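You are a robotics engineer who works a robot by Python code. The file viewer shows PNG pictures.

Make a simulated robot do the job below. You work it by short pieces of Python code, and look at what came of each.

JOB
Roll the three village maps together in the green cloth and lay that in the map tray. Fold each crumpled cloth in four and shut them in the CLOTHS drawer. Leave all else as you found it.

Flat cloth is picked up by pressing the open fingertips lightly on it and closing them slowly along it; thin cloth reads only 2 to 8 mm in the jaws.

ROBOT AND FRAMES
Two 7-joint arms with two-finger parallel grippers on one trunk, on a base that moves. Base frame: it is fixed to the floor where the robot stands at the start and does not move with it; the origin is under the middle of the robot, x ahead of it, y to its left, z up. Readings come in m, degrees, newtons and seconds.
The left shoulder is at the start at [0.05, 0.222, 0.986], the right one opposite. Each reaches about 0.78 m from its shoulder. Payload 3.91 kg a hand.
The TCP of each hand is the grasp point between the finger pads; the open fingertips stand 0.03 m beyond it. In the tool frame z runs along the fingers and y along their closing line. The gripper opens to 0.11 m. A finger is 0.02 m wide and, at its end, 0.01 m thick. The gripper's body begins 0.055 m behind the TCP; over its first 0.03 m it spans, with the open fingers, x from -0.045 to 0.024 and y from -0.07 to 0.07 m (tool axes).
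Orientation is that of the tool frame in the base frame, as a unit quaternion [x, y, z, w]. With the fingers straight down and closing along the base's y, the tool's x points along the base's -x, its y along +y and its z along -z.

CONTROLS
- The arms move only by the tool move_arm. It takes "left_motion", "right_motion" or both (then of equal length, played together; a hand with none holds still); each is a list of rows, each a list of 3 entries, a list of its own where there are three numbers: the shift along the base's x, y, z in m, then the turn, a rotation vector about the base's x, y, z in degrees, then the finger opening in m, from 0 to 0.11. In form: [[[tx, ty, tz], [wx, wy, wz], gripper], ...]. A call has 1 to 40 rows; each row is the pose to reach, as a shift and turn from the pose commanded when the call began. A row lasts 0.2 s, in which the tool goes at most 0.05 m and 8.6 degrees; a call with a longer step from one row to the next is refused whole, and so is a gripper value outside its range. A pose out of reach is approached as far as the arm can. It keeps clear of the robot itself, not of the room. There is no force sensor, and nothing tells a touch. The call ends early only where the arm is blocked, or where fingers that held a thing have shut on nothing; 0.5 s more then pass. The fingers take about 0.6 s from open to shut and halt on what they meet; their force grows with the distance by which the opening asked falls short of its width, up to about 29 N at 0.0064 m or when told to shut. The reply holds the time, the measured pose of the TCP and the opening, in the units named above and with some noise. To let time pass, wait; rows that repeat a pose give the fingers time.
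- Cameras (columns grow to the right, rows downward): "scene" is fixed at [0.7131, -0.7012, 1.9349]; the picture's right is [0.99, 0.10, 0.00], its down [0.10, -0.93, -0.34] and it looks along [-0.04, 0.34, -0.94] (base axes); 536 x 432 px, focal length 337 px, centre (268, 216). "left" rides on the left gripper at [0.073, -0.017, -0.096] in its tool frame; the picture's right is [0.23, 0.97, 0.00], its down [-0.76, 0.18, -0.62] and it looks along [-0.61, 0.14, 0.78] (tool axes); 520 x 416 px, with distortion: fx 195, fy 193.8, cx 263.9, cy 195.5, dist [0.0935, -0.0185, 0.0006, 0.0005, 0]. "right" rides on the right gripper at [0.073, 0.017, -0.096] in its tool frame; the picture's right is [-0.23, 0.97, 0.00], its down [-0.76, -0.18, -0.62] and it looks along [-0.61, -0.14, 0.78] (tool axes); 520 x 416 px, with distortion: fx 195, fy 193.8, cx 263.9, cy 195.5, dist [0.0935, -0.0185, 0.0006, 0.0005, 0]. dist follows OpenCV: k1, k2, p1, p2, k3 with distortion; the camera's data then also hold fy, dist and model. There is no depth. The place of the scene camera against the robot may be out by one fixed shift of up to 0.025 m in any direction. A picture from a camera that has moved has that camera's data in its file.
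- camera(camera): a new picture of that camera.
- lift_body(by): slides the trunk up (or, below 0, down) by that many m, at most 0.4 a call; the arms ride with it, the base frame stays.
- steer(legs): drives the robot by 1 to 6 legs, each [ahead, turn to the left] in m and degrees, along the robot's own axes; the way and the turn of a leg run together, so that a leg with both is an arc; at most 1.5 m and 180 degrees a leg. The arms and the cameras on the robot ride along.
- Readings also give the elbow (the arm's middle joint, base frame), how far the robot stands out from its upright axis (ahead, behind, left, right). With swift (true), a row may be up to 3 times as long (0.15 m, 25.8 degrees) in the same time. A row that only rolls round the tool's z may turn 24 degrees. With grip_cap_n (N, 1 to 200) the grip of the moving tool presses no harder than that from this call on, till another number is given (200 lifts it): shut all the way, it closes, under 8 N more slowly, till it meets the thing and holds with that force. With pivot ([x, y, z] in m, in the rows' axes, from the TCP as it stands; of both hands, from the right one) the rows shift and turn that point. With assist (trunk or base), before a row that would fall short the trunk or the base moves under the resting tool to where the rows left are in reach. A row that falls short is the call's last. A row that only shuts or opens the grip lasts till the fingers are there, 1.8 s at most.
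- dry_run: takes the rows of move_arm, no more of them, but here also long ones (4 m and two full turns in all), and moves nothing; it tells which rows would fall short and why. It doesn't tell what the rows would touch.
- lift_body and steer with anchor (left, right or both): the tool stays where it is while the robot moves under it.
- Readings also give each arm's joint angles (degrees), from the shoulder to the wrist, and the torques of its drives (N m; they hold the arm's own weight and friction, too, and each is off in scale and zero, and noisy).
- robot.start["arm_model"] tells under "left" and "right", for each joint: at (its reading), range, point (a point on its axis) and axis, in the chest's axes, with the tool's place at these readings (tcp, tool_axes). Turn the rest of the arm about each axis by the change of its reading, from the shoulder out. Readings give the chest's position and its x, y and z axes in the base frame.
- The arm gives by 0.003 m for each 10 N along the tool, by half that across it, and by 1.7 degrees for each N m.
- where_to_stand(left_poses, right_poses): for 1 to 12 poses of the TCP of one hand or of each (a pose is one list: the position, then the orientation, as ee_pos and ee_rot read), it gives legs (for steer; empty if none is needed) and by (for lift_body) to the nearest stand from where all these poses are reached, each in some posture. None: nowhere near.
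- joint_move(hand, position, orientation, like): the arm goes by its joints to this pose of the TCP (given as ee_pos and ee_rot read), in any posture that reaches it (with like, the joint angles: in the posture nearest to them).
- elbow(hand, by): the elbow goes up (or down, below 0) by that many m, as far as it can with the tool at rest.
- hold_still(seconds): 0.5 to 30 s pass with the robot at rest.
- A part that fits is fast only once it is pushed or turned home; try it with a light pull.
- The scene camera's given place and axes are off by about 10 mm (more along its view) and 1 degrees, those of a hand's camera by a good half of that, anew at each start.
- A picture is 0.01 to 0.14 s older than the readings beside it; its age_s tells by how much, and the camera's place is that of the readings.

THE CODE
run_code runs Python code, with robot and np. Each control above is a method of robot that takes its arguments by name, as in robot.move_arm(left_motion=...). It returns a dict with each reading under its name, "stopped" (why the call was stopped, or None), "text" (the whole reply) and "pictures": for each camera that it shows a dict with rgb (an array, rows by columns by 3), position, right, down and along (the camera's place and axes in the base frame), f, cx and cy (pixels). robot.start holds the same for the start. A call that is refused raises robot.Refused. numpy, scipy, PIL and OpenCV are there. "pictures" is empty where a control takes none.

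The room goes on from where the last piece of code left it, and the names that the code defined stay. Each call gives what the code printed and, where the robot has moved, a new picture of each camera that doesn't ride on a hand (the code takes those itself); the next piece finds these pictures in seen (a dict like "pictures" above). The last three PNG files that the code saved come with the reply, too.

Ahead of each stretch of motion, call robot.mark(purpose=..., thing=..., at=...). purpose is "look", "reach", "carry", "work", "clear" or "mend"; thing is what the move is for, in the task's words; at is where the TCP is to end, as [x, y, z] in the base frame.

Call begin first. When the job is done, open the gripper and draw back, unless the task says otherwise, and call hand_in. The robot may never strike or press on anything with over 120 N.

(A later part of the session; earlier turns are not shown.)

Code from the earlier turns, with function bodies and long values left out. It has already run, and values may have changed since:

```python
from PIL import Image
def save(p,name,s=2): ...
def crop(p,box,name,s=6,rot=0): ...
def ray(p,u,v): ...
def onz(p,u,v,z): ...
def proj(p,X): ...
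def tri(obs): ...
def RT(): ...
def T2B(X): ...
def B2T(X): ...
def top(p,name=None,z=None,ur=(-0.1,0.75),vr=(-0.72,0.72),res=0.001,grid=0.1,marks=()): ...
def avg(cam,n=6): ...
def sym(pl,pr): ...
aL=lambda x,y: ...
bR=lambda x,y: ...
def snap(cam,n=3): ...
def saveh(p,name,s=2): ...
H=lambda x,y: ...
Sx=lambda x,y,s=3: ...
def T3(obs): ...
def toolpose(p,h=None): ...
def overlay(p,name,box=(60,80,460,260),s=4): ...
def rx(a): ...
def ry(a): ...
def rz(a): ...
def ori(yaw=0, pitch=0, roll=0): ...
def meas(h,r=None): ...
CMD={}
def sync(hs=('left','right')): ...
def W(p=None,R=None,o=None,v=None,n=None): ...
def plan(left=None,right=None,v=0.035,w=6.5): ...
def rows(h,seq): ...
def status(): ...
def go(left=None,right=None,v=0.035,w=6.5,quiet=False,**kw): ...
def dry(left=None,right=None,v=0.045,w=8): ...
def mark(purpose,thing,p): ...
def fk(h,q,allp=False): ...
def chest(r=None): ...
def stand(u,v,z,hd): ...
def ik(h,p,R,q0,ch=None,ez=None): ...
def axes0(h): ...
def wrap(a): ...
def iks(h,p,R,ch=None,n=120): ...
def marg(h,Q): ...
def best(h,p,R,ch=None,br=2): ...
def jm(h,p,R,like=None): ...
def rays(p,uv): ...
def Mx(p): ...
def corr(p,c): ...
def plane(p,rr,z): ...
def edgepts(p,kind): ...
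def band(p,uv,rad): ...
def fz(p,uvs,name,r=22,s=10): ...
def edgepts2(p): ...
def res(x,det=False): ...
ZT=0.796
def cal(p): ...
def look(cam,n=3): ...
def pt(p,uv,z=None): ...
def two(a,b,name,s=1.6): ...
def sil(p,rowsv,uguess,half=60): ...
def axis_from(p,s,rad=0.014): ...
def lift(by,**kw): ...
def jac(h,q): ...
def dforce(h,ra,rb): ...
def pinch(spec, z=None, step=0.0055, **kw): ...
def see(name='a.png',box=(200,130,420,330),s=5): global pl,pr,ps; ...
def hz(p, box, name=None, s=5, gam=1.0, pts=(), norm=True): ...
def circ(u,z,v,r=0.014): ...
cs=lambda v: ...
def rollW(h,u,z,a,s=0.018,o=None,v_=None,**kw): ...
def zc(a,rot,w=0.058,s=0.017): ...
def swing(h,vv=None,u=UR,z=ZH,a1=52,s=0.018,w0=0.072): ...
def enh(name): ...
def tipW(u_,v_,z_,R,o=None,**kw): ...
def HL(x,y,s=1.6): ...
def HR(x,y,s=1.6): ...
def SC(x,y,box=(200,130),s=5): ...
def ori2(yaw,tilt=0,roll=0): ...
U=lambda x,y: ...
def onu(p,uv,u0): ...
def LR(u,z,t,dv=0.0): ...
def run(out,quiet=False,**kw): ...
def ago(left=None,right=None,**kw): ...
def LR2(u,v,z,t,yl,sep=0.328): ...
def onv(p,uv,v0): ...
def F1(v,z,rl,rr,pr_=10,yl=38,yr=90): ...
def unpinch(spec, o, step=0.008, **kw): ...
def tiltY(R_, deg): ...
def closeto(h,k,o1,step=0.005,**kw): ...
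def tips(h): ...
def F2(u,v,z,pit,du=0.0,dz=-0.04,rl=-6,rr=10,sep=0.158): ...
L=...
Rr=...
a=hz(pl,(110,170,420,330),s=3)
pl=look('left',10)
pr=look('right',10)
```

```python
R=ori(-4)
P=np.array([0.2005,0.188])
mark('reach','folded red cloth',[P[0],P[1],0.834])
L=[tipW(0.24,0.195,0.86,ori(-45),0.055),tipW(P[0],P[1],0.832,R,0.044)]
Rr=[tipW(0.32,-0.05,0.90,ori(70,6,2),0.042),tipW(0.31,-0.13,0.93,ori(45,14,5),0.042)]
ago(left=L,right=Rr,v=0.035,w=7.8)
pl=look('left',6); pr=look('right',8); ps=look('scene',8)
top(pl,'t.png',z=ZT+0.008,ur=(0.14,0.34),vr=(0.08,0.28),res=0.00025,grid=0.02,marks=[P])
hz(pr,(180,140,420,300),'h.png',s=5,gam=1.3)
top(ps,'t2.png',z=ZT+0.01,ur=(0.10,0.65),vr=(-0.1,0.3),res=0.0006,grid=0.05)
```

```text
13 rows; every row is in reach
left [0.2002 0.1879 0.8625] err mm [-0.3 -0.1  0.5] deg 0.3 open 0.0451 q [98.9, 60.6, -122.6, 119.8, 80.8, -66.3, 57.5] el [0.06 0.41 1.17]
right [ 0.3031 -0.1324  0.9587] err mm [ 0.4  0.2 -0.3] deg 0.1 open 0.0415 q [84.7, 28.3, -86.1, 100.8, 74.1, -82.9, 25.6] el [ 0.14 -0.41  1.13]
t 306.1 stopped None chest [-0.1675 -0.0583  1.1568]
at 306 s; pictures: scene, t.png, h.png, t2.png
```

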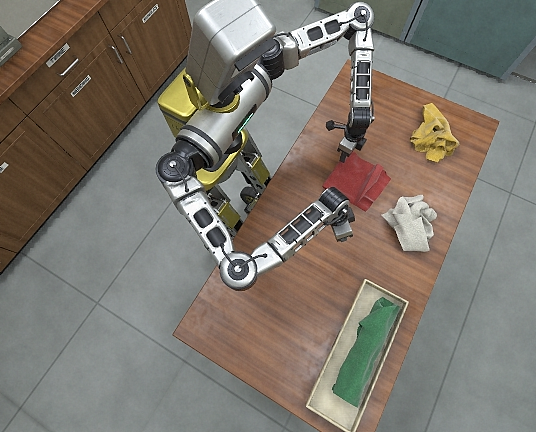

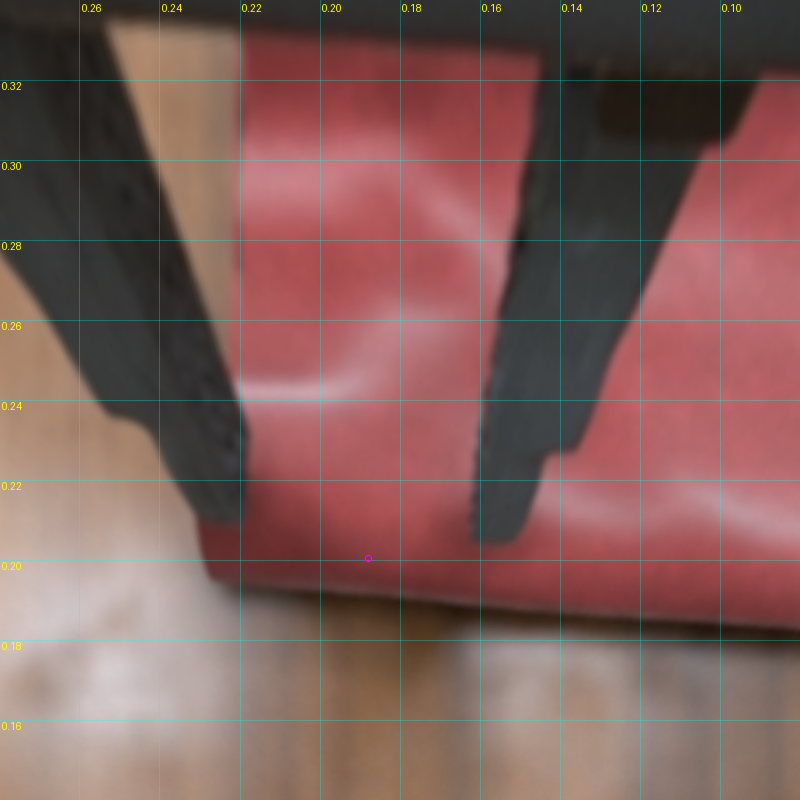

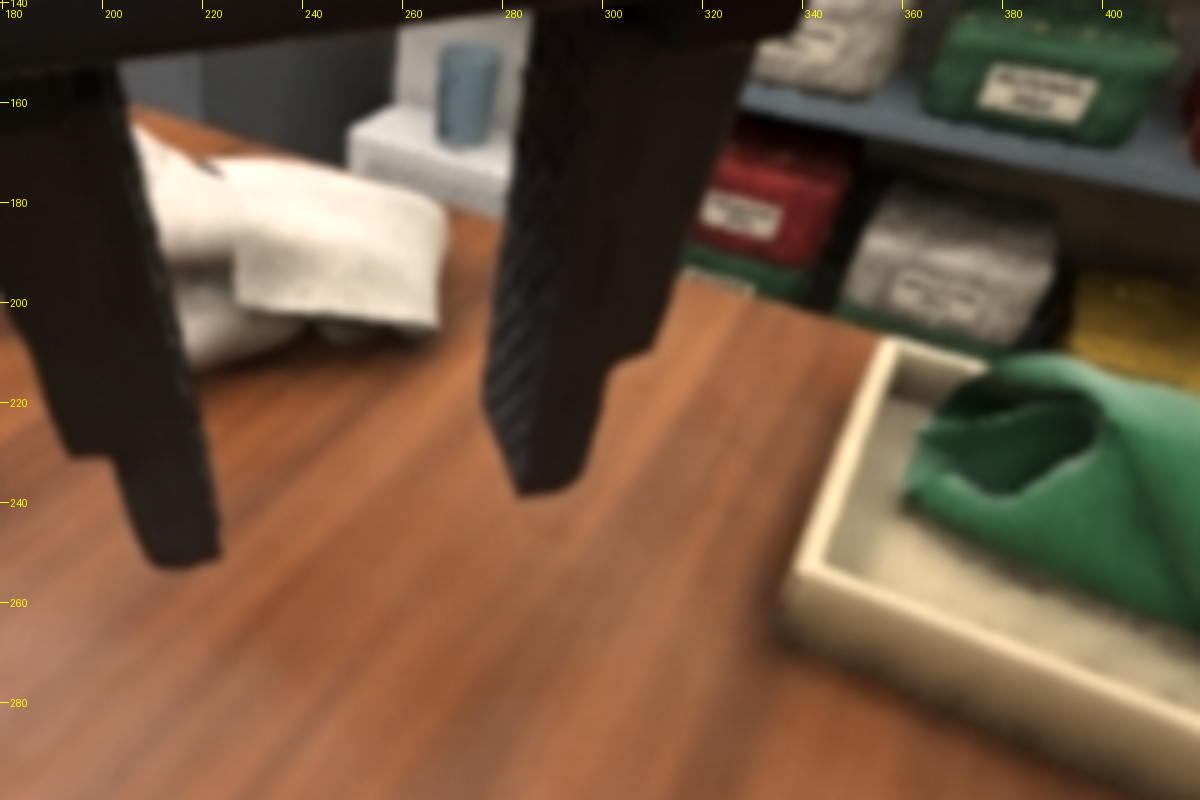

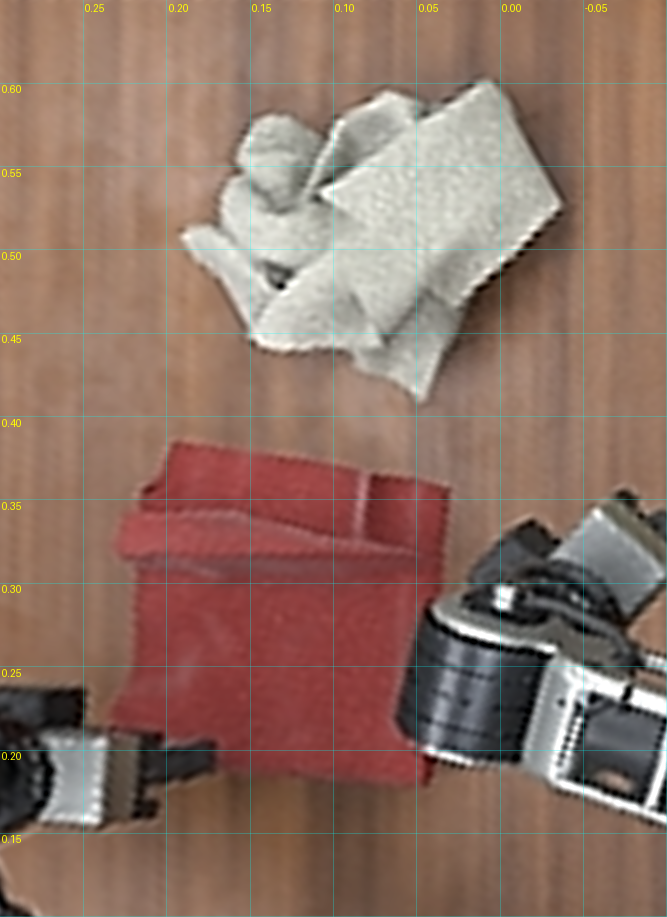

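```python
go(left=[tipW(0.198,0.188,0.815,R,0.044),tipW(0.198,0.188,0.8010,R,0.044,v=0.012)],quiet=True); tips('left')
mark('work','folded red cloth',CMD['left'][0])
pinch({'left':0},step=0.0055)
mark('carry','folded red cloth',[0.04,0.47,0.835])
go(left=[tipW(0.198,0.225,0.82,ori(-10),v=0.02)])
pl=look('left',5); hz(pl,(130,150,470,380),'h.png',s=3)
```

```text
left tilt deg (+y finger lower) -0.25 tilt x 0.06 +y tip [0.1992 0.2127 0.8026] -y tip [0.1956 0.1626 0.8024]
left [0.1977 0.1878 0.8325] err mm [-0.3 -0.2  1.5] deg 0.4 open 0.0024 q [94.3, 59.2, -123.5, 117.8, 76.8, -62.7, 59.0] el [0.06 0.4  1.16]
right [ 0.3028 -0.1325  0.9587] err mm [-0.   0.1 -0.3] deg 0.2 open 0.0415 q [84.7, 28.3, -86.1, 100.7, 74.2, -83.0, 25.4] el [ 0.14 -0.41  1.13]
t 314.8 stopped None chest [-0.1677 -0.0585  1.1567]
left [0.1973 0.2254 0.8506] err mm [-0.7  0.4  0.6] deg 0.4 open 0.0022 q [97.6, 67.1, -123.4, 118.3, 79.4, -65.3, 44.1] el [0.03 0.43 1.16]
right [ 0.3029 -0.1325  0.9586] err mm [ 0.2  0.2 -0.4] deg 0.2 open 0.0415 q [84.7, 28.3, -86.1, 100.8, 74.2, -83.0, 25.4] el [ 0.14 -0.41  1.13]
t 315.9 stopped None chest [-0.1675 -0.0585  1.1567]
at 316 s; pictures: scene, h.png
```

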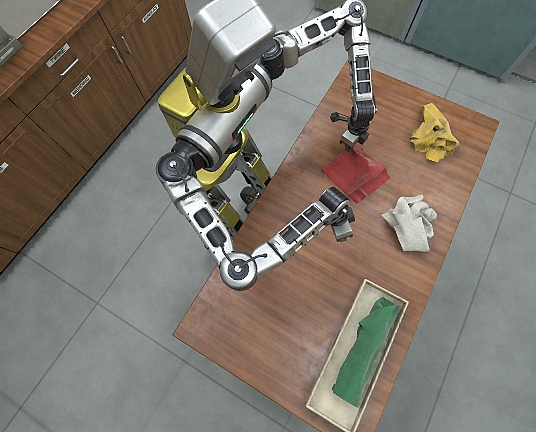

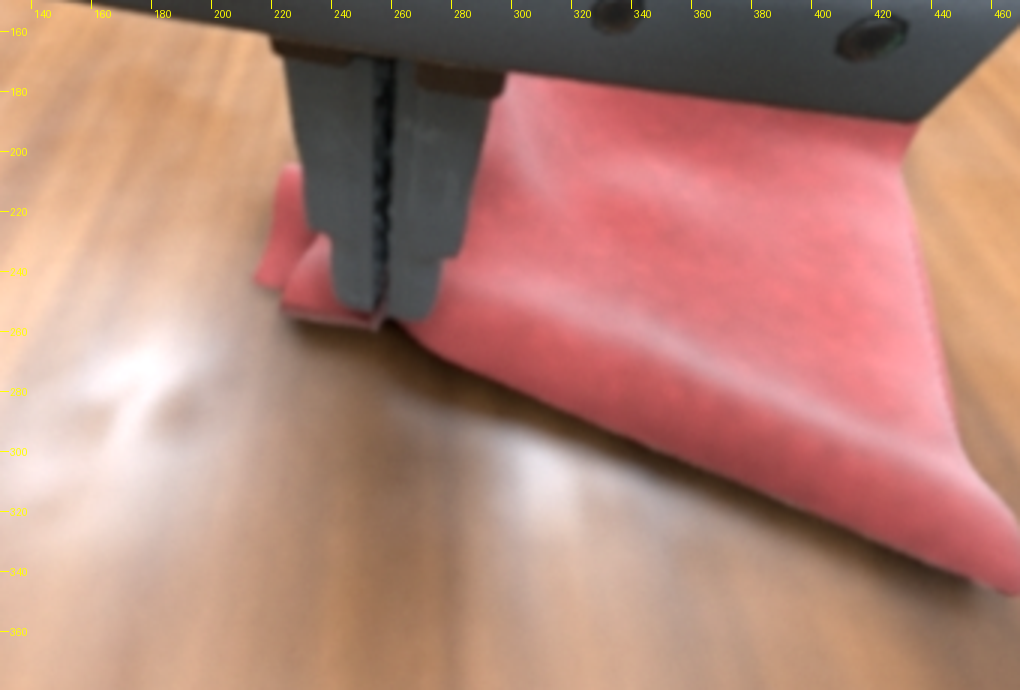

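```python
L=[tipW(0.198,0.33,0.817,ori(-32)),tipW(0.185,0.425,0.817,ori(-42)),tipW(0.125,0.462,0.817,ori(-25)),tipW(0.042,0.47,0.812,ori(-6))]
ago(left=L,v=0.028,w=6)
ps=look('scene',8); pl=look('left',5)
top(ps,'t2.png',z=ZT+0.008,ur=(-0.05,0.40),vr=(0.2,0.66),res=0.0006,grid=0.05)
hz(pl,(130,150,520,400),'h.png',s=3)
```

```text
12 rows; every row is in reach
left [0.0411 0.4697 0.842 ] err mm [-0.9 -0.3 -0. ] deg 0.3 open 0.0022 q [96.4, 118.5, -118.1, 111.1, 78.5, -70.1, -9.2] el [-0.23  0.44  1.13]
right [ 0.3029 -0.1325  0.9585] err mm [ 0.2  0.2 -0.5] deg 0.3 open 0.0415 q [84.7, 28.3, -86.1, 100.7, 74.2, -83.0, 25.4] el [ 0.14 -0.41  1.13]
t 319.1 stopped None chest [-0.1674 -0.0584  1.1564]
at 319 s; pictures: scene, t2.png, h.png
```

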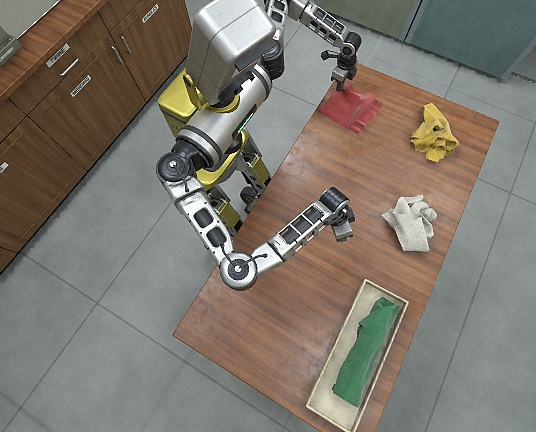

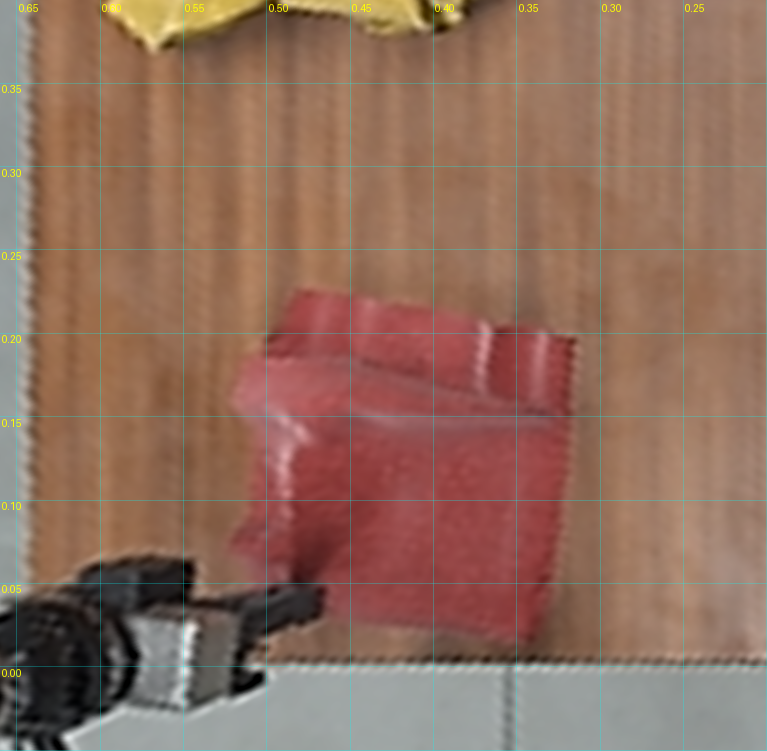

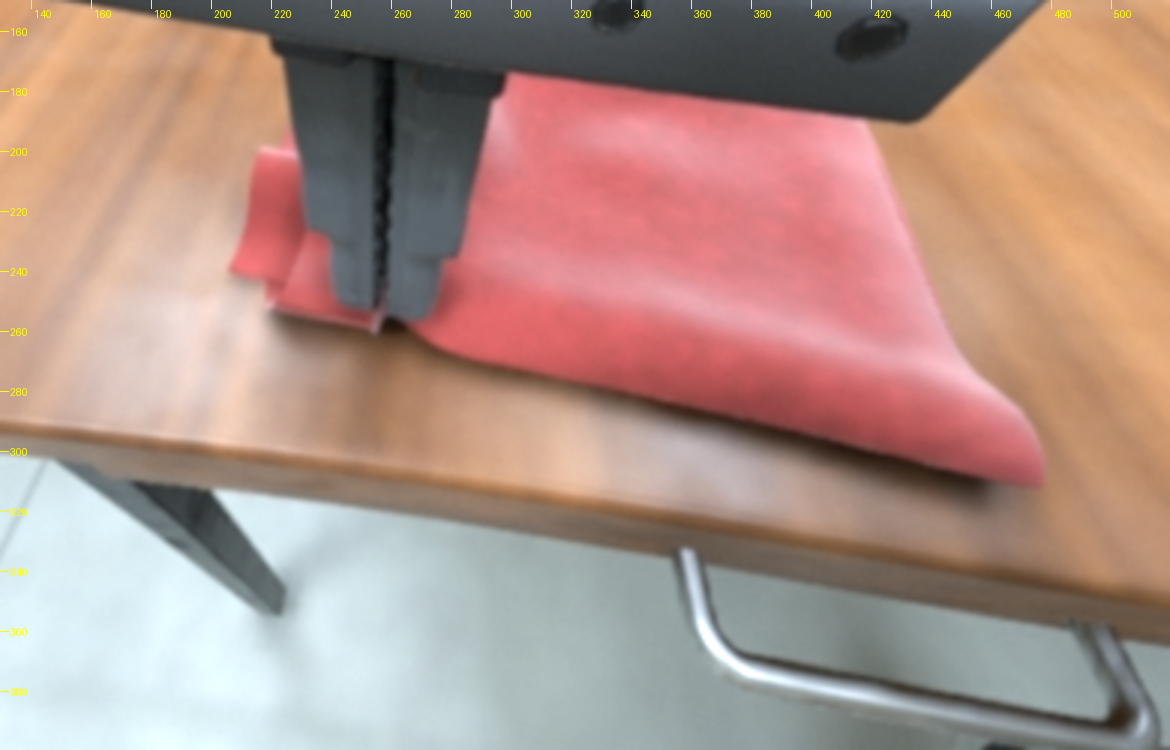

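```python
HANDLE2=pl
mark('clear','folded red cloth',[0.04,0.49,0.87])
go(left=[tipW(0.042,0.468,0.8035,ori(-6),v=0.012)],quiet=True)
unpinch({'left':-1},{'left':0.044},step=0.011,quiet=True)
mark('reach','corner of the white cloth',[0.44,0.09,0.85])
ago(left=[W(CMD['left'][0]+[0.005,-0.005,0.04]),tipW(0.24,0.30,0.92,ori(-5,6,0)),tipW(0.47,0.09,0.915,ori(0,12,-6),0.044)],v=0.043)
pl=look('left',10); ps=look('scene',6); WH1=pl
hz(pl,(130,150,430,400),'h.png',s=4,gam=1.6)
top(ps,'t2.png',z=ZT+0.008,ur=(-0.05,0.40),vr=(0.2,0.66),res=0.0008,grid=0.05)
```

```text
16 rows; every row is in reach
left [0.4632 0.0926 0.9443] err mm [-0.6 -0.6  0.1] deg 0.3 open 0.0439 q [90.8, 23.0, -97.8, 54.8, 93.5, -71.0, 32.9] el [0.17 0.25 1.16]
right [ 0.3028 -0.1323  0.9587] err mm [-0.   0.3 -0.3] deg 0.3 open 0.0415 q [84.8, 28.3, -86.0, 100.8, 74.3, -83.2, 25.4] el [ 0.14 -0.41  1.13]
t 324.4 stopped None chest [-0.1676 -0.0583  1.1551]
at 324 s; pictures: scene, h.png, t2.png
```

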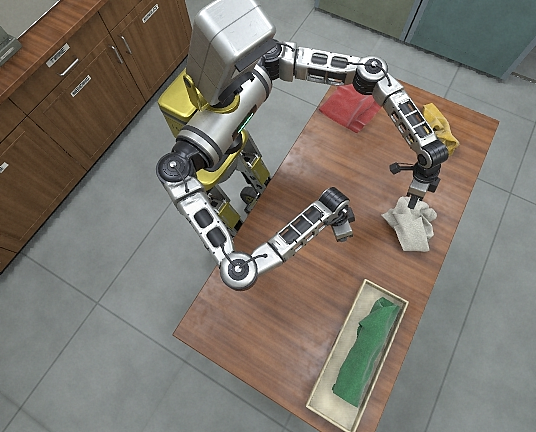

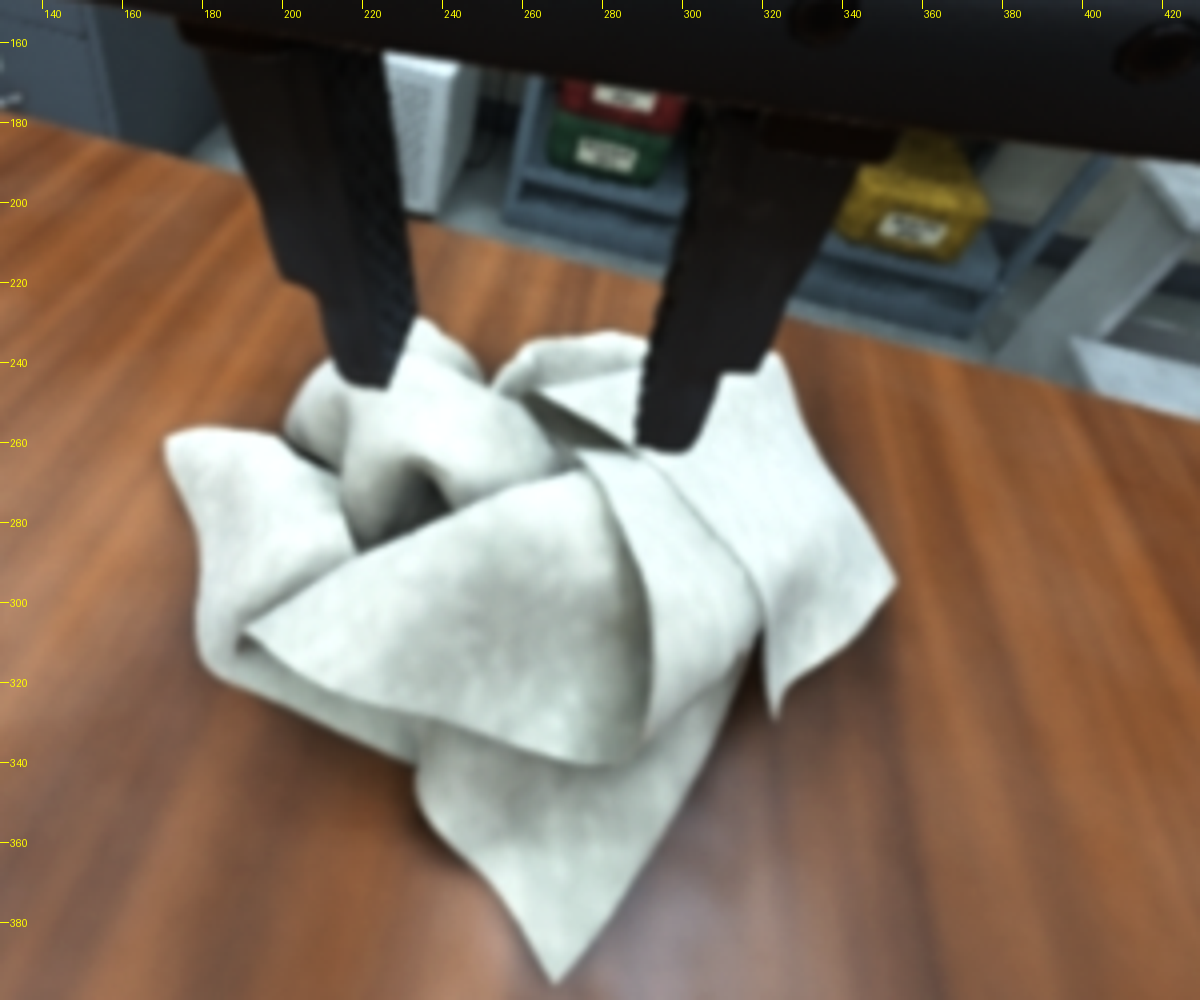

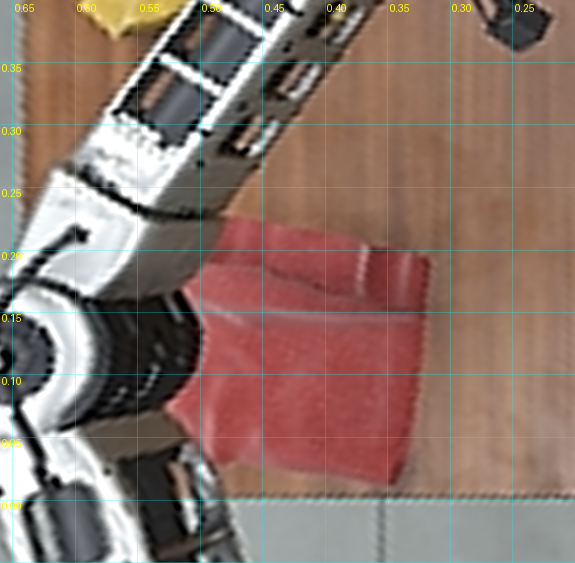

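```python
pr=look('right',6)
c=pt(pl,U(268,395.5),ZT+0.002); print(c)
for q in ((290,367),(305,340),(317,310),(256,373),(238,356),(233,345)): print(q,pt(pl,U(*q),ZT+0.002))
top(pl,'t.png',z=ZT+0.003,ur=(0.38,0.58),vr=(-0.04,0.18),res=0.00025,grid=0.02)
print(T3([(pl,*U(323,329)),(pr,*U(227,201))]),T3([(pl,*U(353,295)),(pr,*U(267,205))]))
```

```text
[0.4114 0.0502 0.798 ]
(290, 367) [0.4354 0.0327 0.798 ]
(305, 340) [0.4621 0.0183 0.798 ]
(317, 310) [0.4983 0.004  0.798 ]
(256, 373) [0.4231 0.0632 0.798 ]
(238, 356) [0.431  0.0826 0.798 ]
(233, 345) [0.4382 0.0898 0.798 ]
(array([0.4603, 0.0132, 0.8329]), [0.0014, 0.0014]) (array([ 0.5252, -0.0374,  0.8092]), [0.0, 0.0])
at 324 s; pictures: t.png
```

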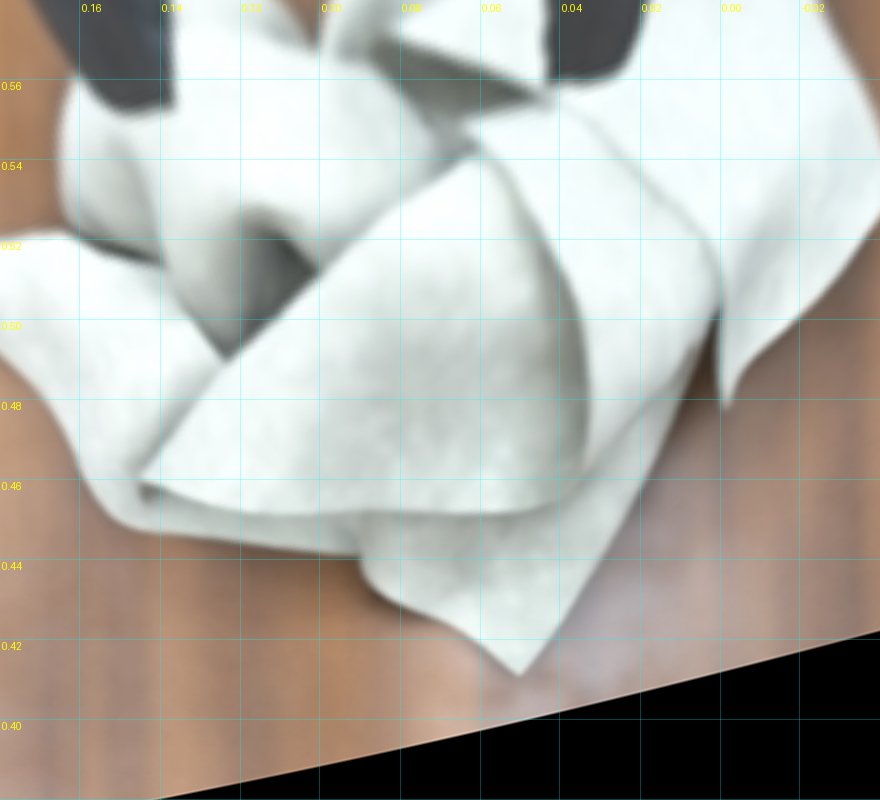

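```python
R=ori2(-30,10); eL=np.array([0.5,0.866]); eR=np.array([0.866,-0.5])
f=c[:2]+0.016*eL+0.017*eR   # inner finger
P=f-0.024*eL
mark('reach','corner of the white cloth',[P[0],P[1],0.831])
ago(left=[tipW(P[0]-0.003,P[1]+0.005,0.86,R,0.04),tipW(P[0]-0.004,P[1],0.815,R,0.04),tipW(P[0],P[1],0.8012,R,0.04,v=0.012)],v=0.035,quiet=True); tips('left')
mark('work','corner of the white cloth',[P[0]-0.08,P[1]-0.02,0.831])
go(left=[tipW(P[0]-0.085,P[1]-0.02,0.8012,R,0.04,v=0.02)],quiet=True); tips('left')
P1=P+[-0.085,-0.02]+0.038*eL-0.005*eR
go(left=[tipW(P[0]-0.085,P[1]-0.018,0.815,R,0.04),tipW(P1[0],P1[1],0.835,ori2(-30,5),0.04)],v=0.025)
pl=look('left',8)
hz(pl,(130,150,430,400),'h.png',s=4,gam=1.6)
top(pl,'t.png',z=ZT+0.003,ur=(0.28,0.52),vr=(-0.06,0.18),res=0.0003,grid=0.02,marks=[P1])
```

```text
8 rows; every row is in reach
left tilt deg (+y finger lower) -0.04 tilt x 10.15 +y tip [0.4338 0.0565 0.8035] -y tip [0.4094 0.0139 0.8035]
left tilt deg (+y finger lower) -0.25 tilt x 10.32 +y tip [0.3507 0.0361 0.8035] -y tip [ 0.3262 -0.0067  0.8033]
left [0.3488 0.0521 0.8653] err mm [-0.7  0.7  0.4] deg 0.2 open 0.0410 q [87.5, 28.2, -105.5, 82.2, 87.7, -68.4, 26.7] el [0.16 0.28 1.14]
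right [ 0.3029 -0.1324  0.9587] err mm [ 0.1  0.3 -0.3] deg 0.2 open 0.0415 q [84.8, 28.3, -86.0, 100.8, 74.3, -83.2, 25.4] el [ 0.14 -0.41  1.13]
t 329.0 stopped None chest [-0.1675 -0.0583  1.1552]
at 329 s; pictures: scene, h.png, t.png
```

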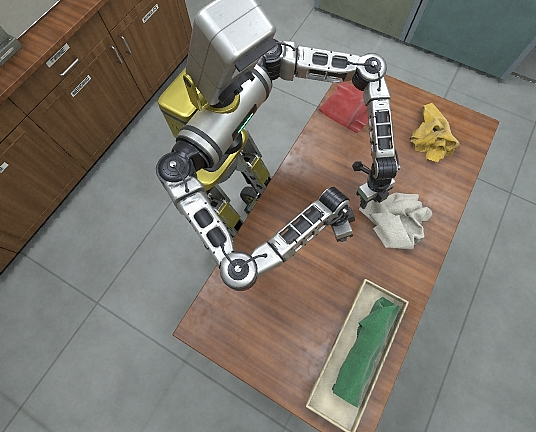

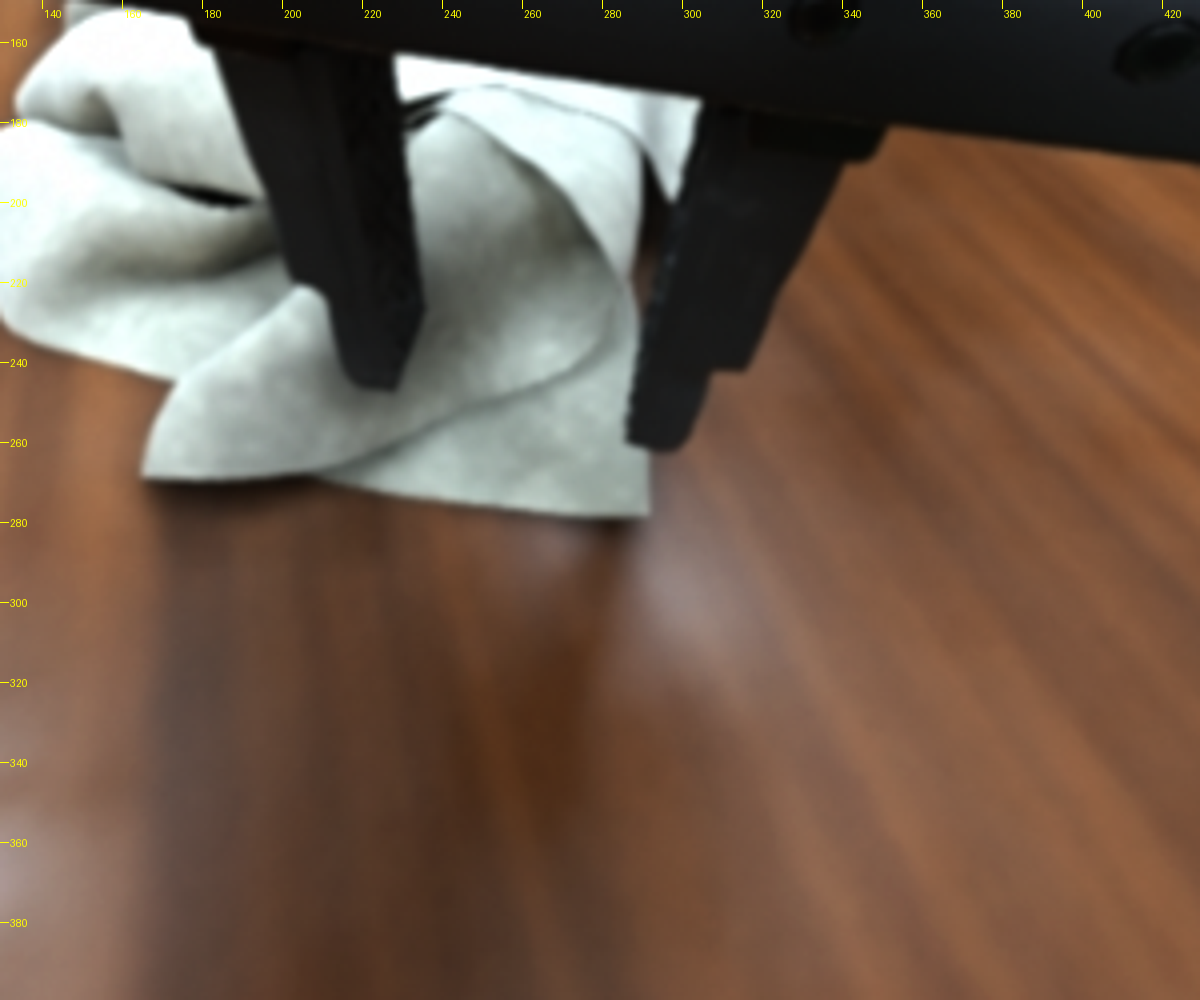

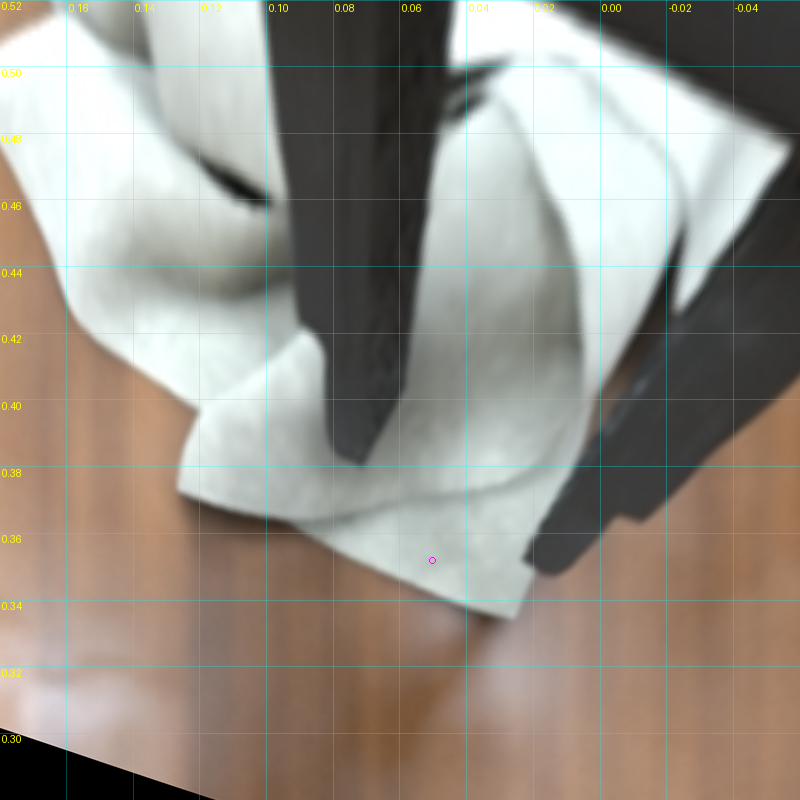

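```python
c=pt(pl,U(292,278.5),ZT+0.002); print(c)
eL=np.array([0.385,0.923]); eR=np.array([0.923,-0.385]); R=ori(-22.6)
P=c[:2]+0.0265*eL+0.006*eR
go(left=[tipW(*(P-0.008*eR),0.812,R,0.038),tipW(*(P-0.004*eR),0.8032,R,0.038,v=0.01),tipW(*P,0.8025,R,0.038,v=0.006),tipW(*P,0.7998,R,0.038,v=0.006)],quiet=True); tips('left')
pl=look('left',3); a=hz(pl,(170,170,350,330),s=4,gam=1.5)
mark('work','corner of the white cloth',CMD['left'][0])
pinch({'left':0},step=0.005)
pl=look('left',3); Image.fromarray(np.hstack([a,hz(pl,(170,170,350,330),s=4,gam=1.5)])).save('h.png')
```

```text
[0.3347 0.0255 0.798 ]
left tilt deg (+y finger lower) 0.02 tilt x 0.26 +y tip [0.3585 0.0692 0.802 ] -y tip [0.3408 0.0265 0.802 ]
left [0.3501 0.0475 0.8319] err mm [-0.3 -0.1  2.1] deg 0.4 open 0.0024 q [83.4, 23.1, -105.8, 73.7, 88.9, -70.3, 30.4] el [0.17 0.25 1.12]
right [ 0.3026 -0.1325  0.9588] err mm [-0.1  0.1 -0.2] deg 0.2 open 0.0415 q [84.8, 28.3, -86.0, 100.8, 74.3, -83.1, 25.4] el [ 0.14 -0.41  1.13]
t 337.6 stopped None chest [-0.1678 -0.0585  1.1552]
at 338 s; pictures: scene, h.png
```

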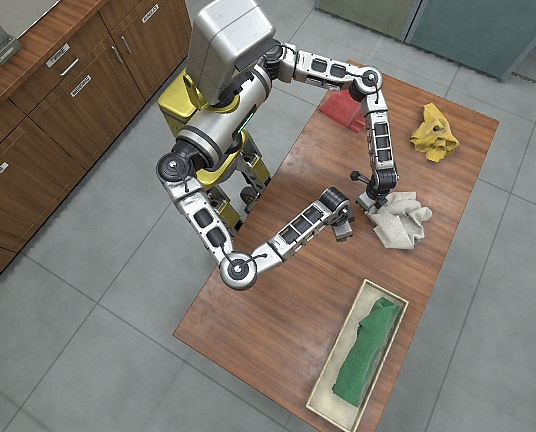

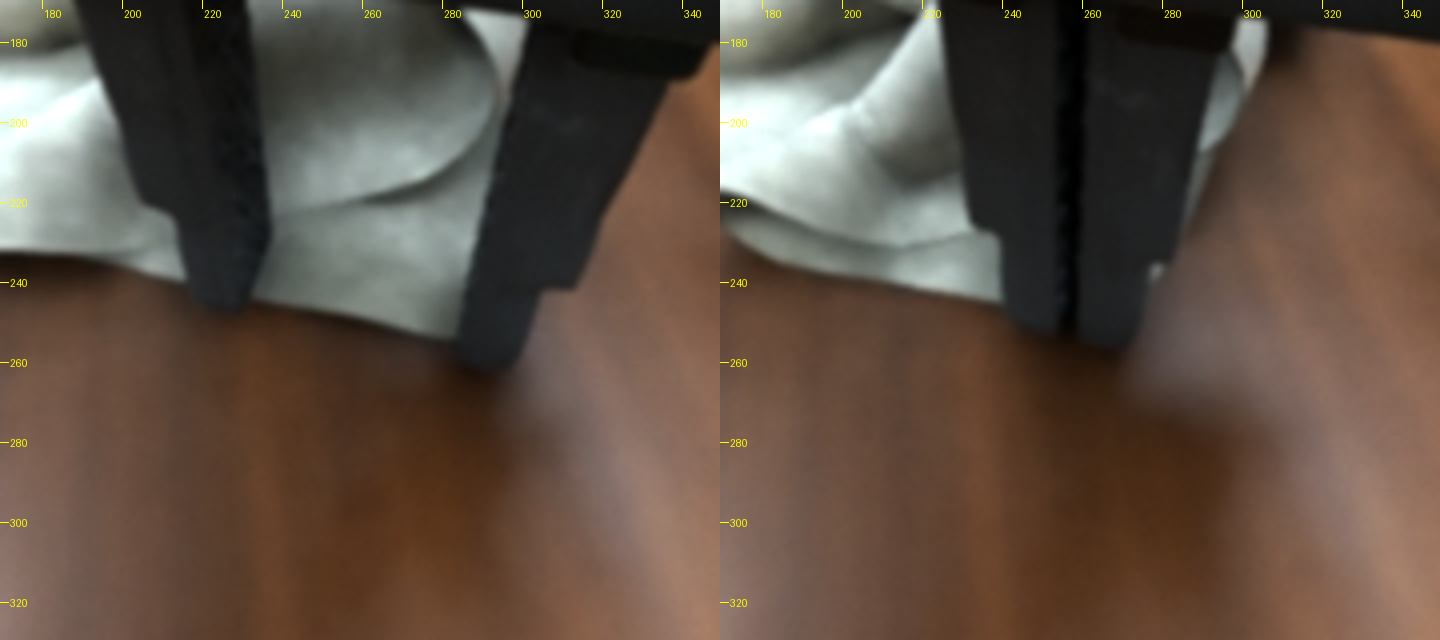

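```python
mark('carry','white cloth',[0.10,0.14,0.91])
ago(left=[tipW(0.31,0.05,0.85,ori(-26)),tipW(0.20,0.09,0.875,ori(-36)),tipW(0.10,0.15,0.87,ori(-45,-8,0))],v=0.033)
see(box=(280,130,460,290),s=5)
top(ps,'t.png',z=ZT+0.01,ur=(0.05,0.6),vr=(-0.2,0.3),res=0.0006,grid=0.05)
```

```text
8 rows; every row is in reach
left [0.1032 0.15   0.8999] err mm [-1.  -0.   0.2] deg 0.4 open 0.0024 q [93.8, 63.7, -112.7, 137.1, 84.7, -77.5, 29.4] el [0.04 0.42 1.16]
right [ 0.3029 -0.1325  0.9585] err mm [ 0.2  0.2 -0.5] deg 0.2 open 0.0415 q [84.2, 28.3, -86.4, 100.7, 73.7, -82.6, 25.5] el [ 0.14 -0.41  1.14]
t 340.1 stopped None chest [-0.1674 -0.0584  1.1611]
at 340 s; pictures: scene, a.png, s.png, t.png
```

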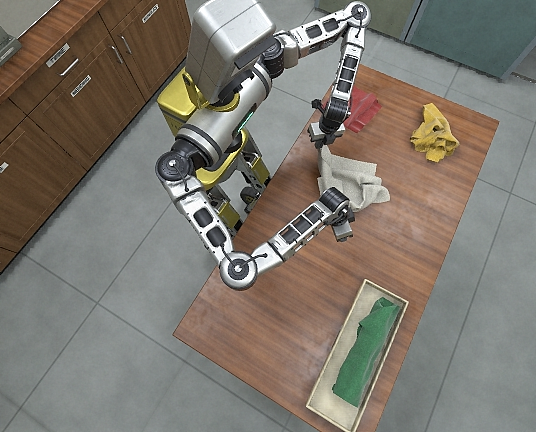

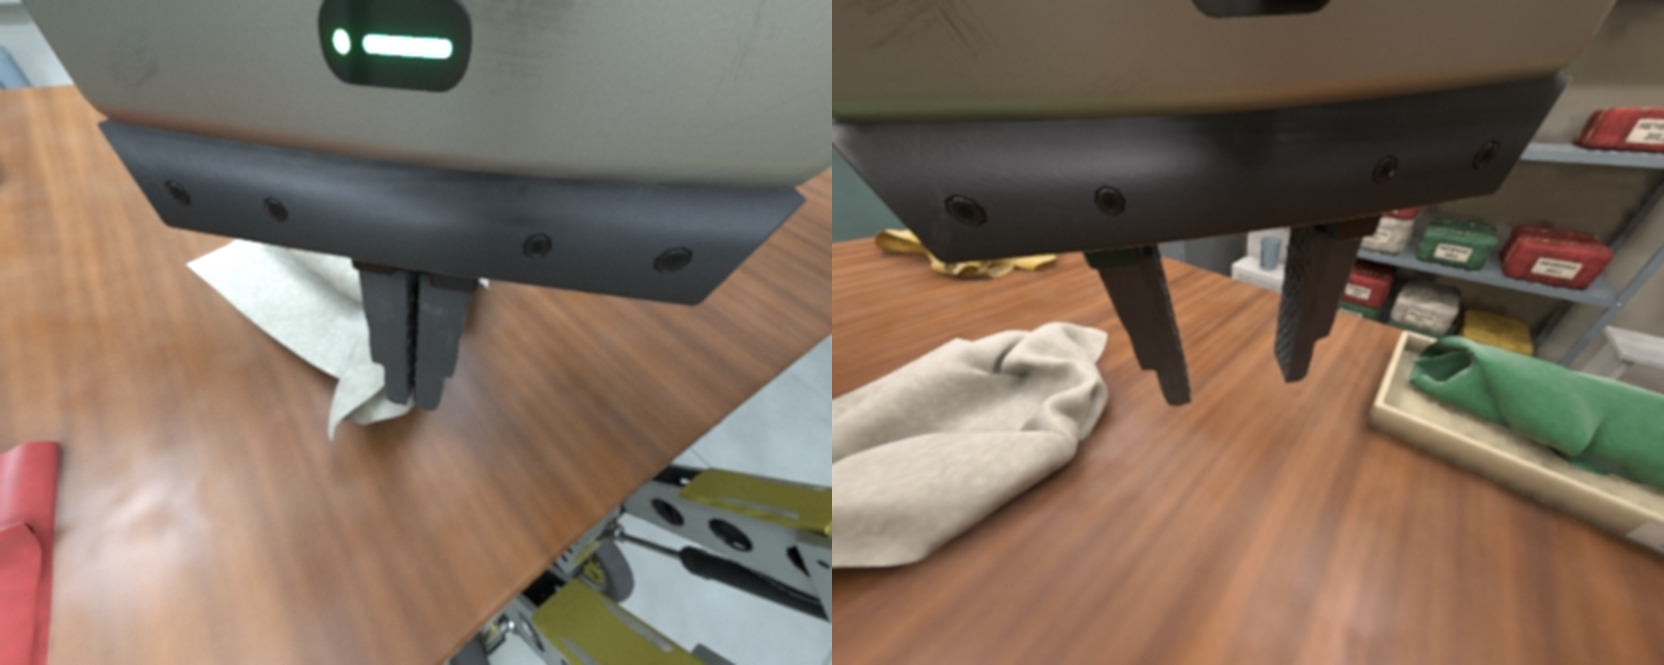

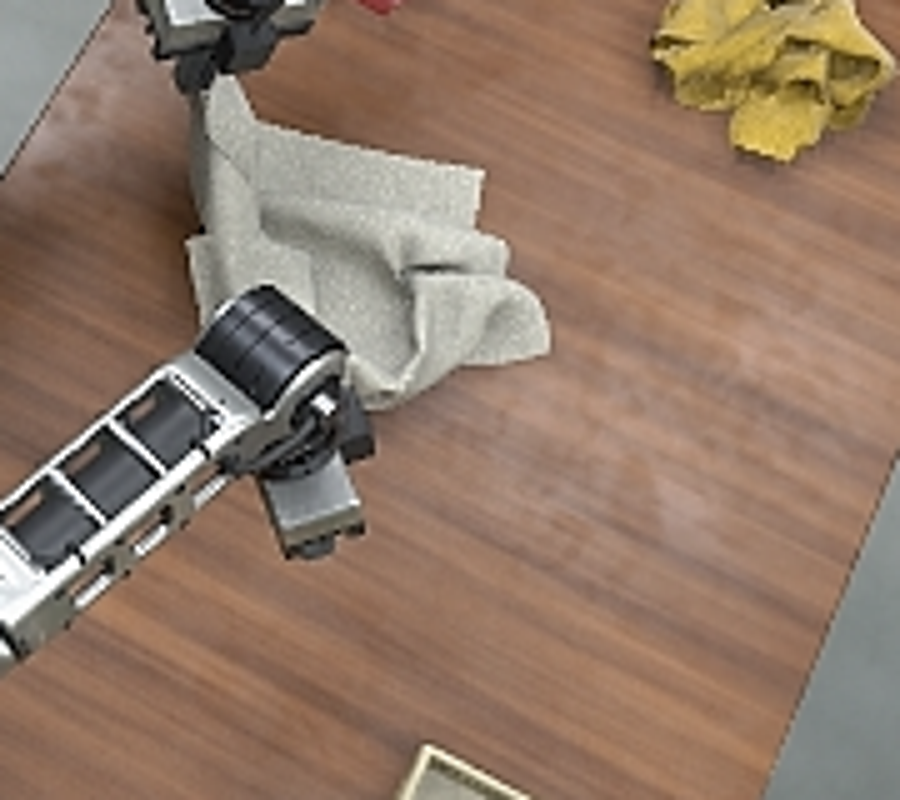

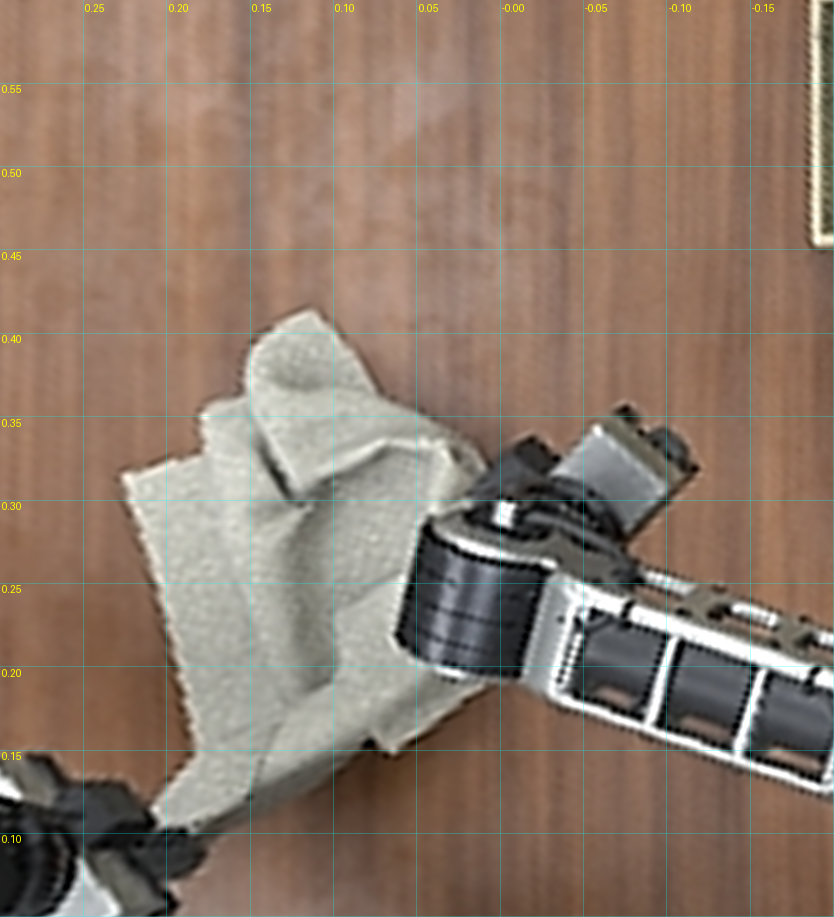

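```python
pl=look('left',10); ps=look('scene',10)
hz(pl,(105,140,325,290),'h.png',s=6,gam=2.0)
hz(ps,(305,135,395,220),'s.png',s=11,gam=1.3)
print(pt(pl,HL(187,265)[-2:],ZT+0.003))
for q in ((325,146),(331,155)): print(T3([(pl,*HL(332,440)[-2:]),(ps,*q)]),T3([(pl,*HL(338,380)[-2:]),(ps,*q)]))
```

```text
[0.3139 0.2309 0.799 ]
(array([0.1149, 0.1927, 0.819 ]), [0.0012, 0.0012]) (array([0.1248, 0.1745, 0.855 ]), [0.0048, 0.0048])
(array([0.1393, 0.1962, 0.7656]), [0.0089, 0.0089]) (array([0.1515, 0.1729, 0.8125]), [0.0008, 0.0008])
at 340 s; pictures: h.png, s.png
```

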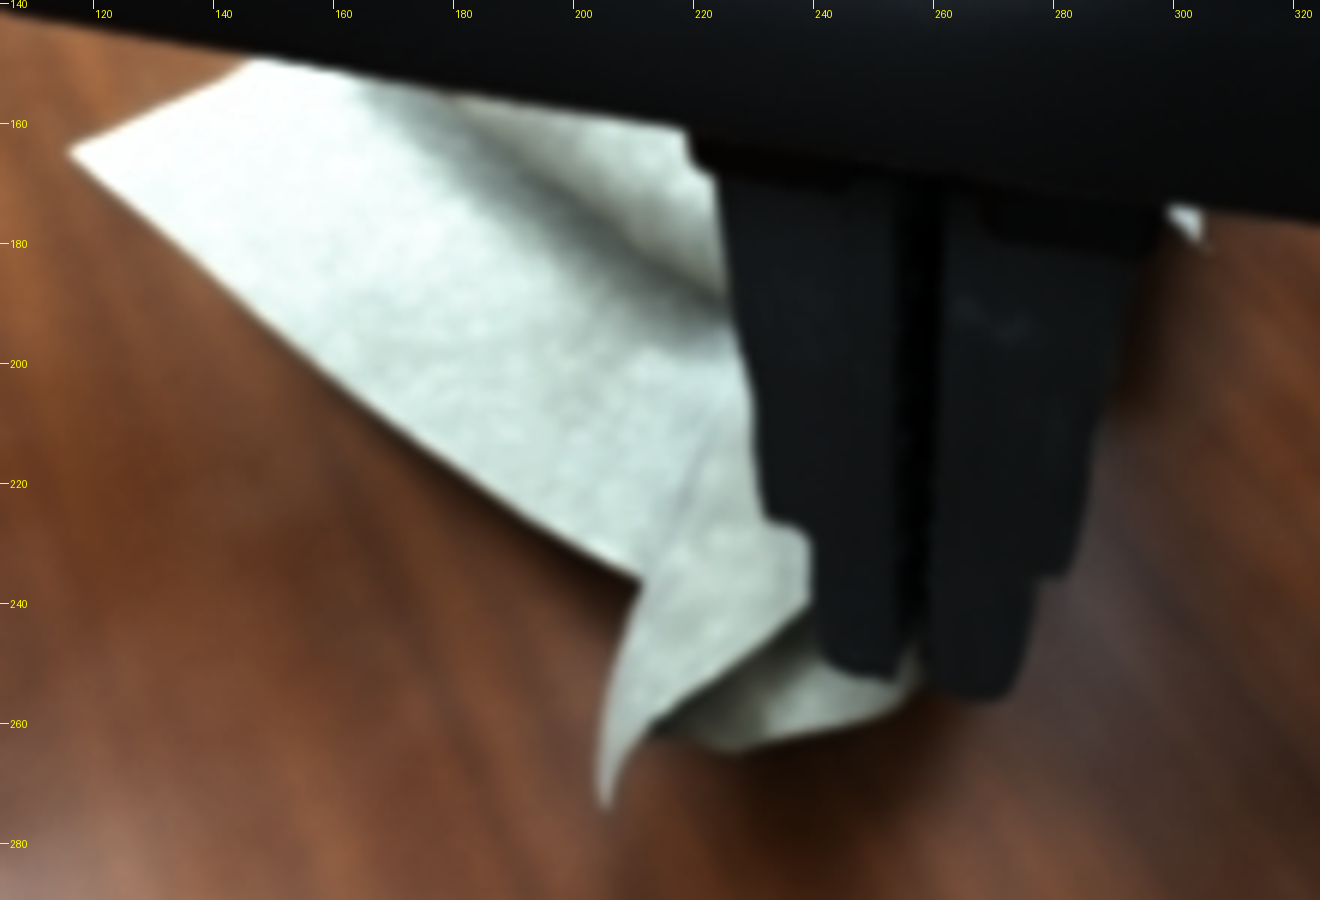

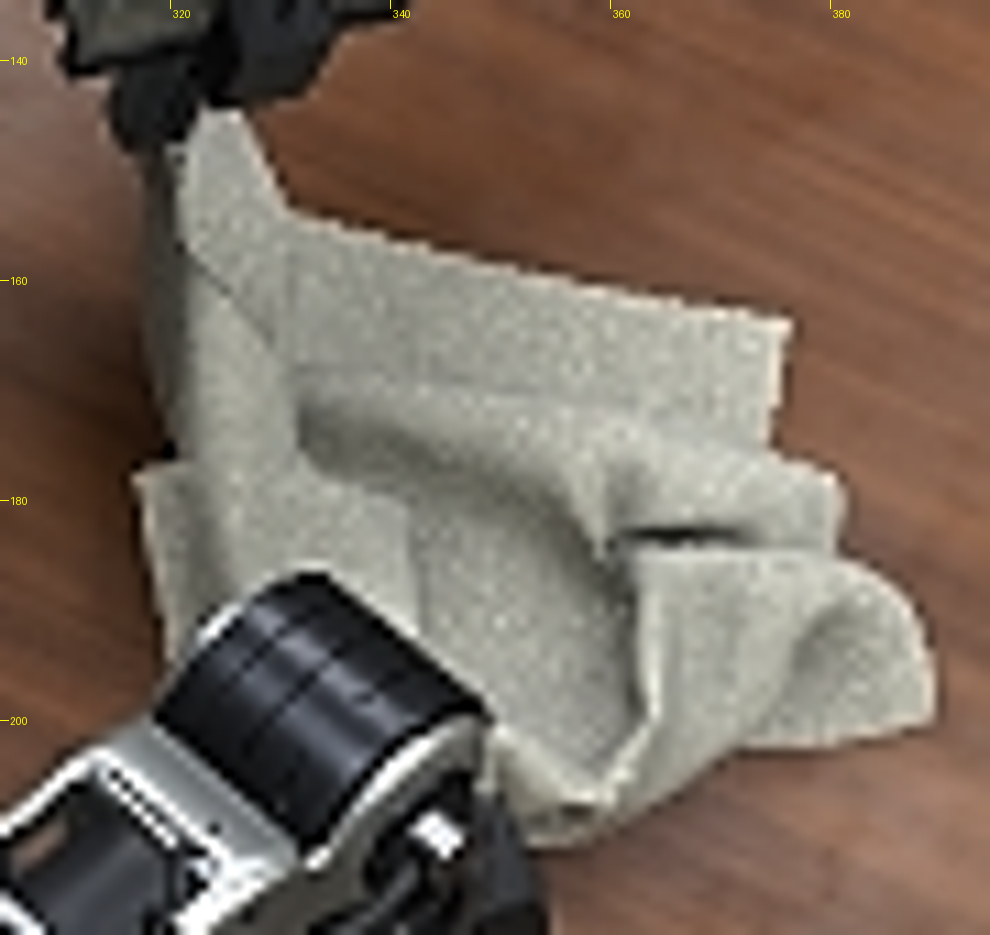

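```python
for u,v in ((0.07,0.14),(0.07,0.10),(0.07,0.06),(0.09,0.08)):
    for t in (0,8,15):
        R_=ori2(115,t); print(u,v,t,best('right',np.array([u,v,0.802])-0.03*R_[:,2],R_))
print(best('left',[0.29,0.21,0.832],ori(-70)))
```

```text
0.07 0.14 0 None
0.07 0.14 8 (4, array([ 55., -19., -91.,  82.,  58., -88., -17.]), array([ 0.11, -0.17,  1.  ]))
0.07 0.14 15 (9, array([ 54., -14., -90.,  86.,  59., -82., -19.]), array([ 0.11, -0.2 ,  1.  ]))
0.07 0.1 0 (7, array([ 53., -16., -90.,  88.,  54., -98., -15.]), array([ 0.1 , -0.19,  0.99]))
0.07 0.1 8 (12, array([ 55., -11., -91.,  93.,  58., -89., -15.]), array([ 0.12, -0.21,  1.  ]))
0.07 0.1 15 (17, array([ 54.,  -6., -89.,  96.,  59., -83., -17.]), array([ 0.12, -0.24,  0.99]))
0.07 0.06 0 (14, array([  53.,   -9.,  -90.,   97.,   54., -100.,  -14.]), array([ 0.11, -0.22,  0.99]))
0.07 0.06 8 (20, array([ 55.,  -3., -90., 101.,  58., -90., -14.]), array([ 0.12, -0.25,  0.99]))
0.07 0.06 15 (25, array([ 56.,   2., -91., 104.,  60., -82., -16.]), array([ 0.12, -0.28,  0.99]))
0.09 0.08 0 (11, array([ 55., -12., -90.,  90.,  56., -97., -17.]), array([ 0.11, -0.21,  1.  ]))
0.09 0.08 8 (16, array([ 57.,  -7., -90.,  94.,  60., -88., -17.]), array([ 0.12, -0.24,  1.  ]))
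0.09 0.08 15 (21, array([ 58.,  -2., -91.,  97.,  63., -80., -19.]), array([ 0.13, -0.26,  1.01]))
(44, array([  80.,   54., -103.,   94.,   82.,  -70.,  -25.]), array([0.08, 0.38, 1.12]))
at 340 s; pictures: none, as the robot has not moved
```

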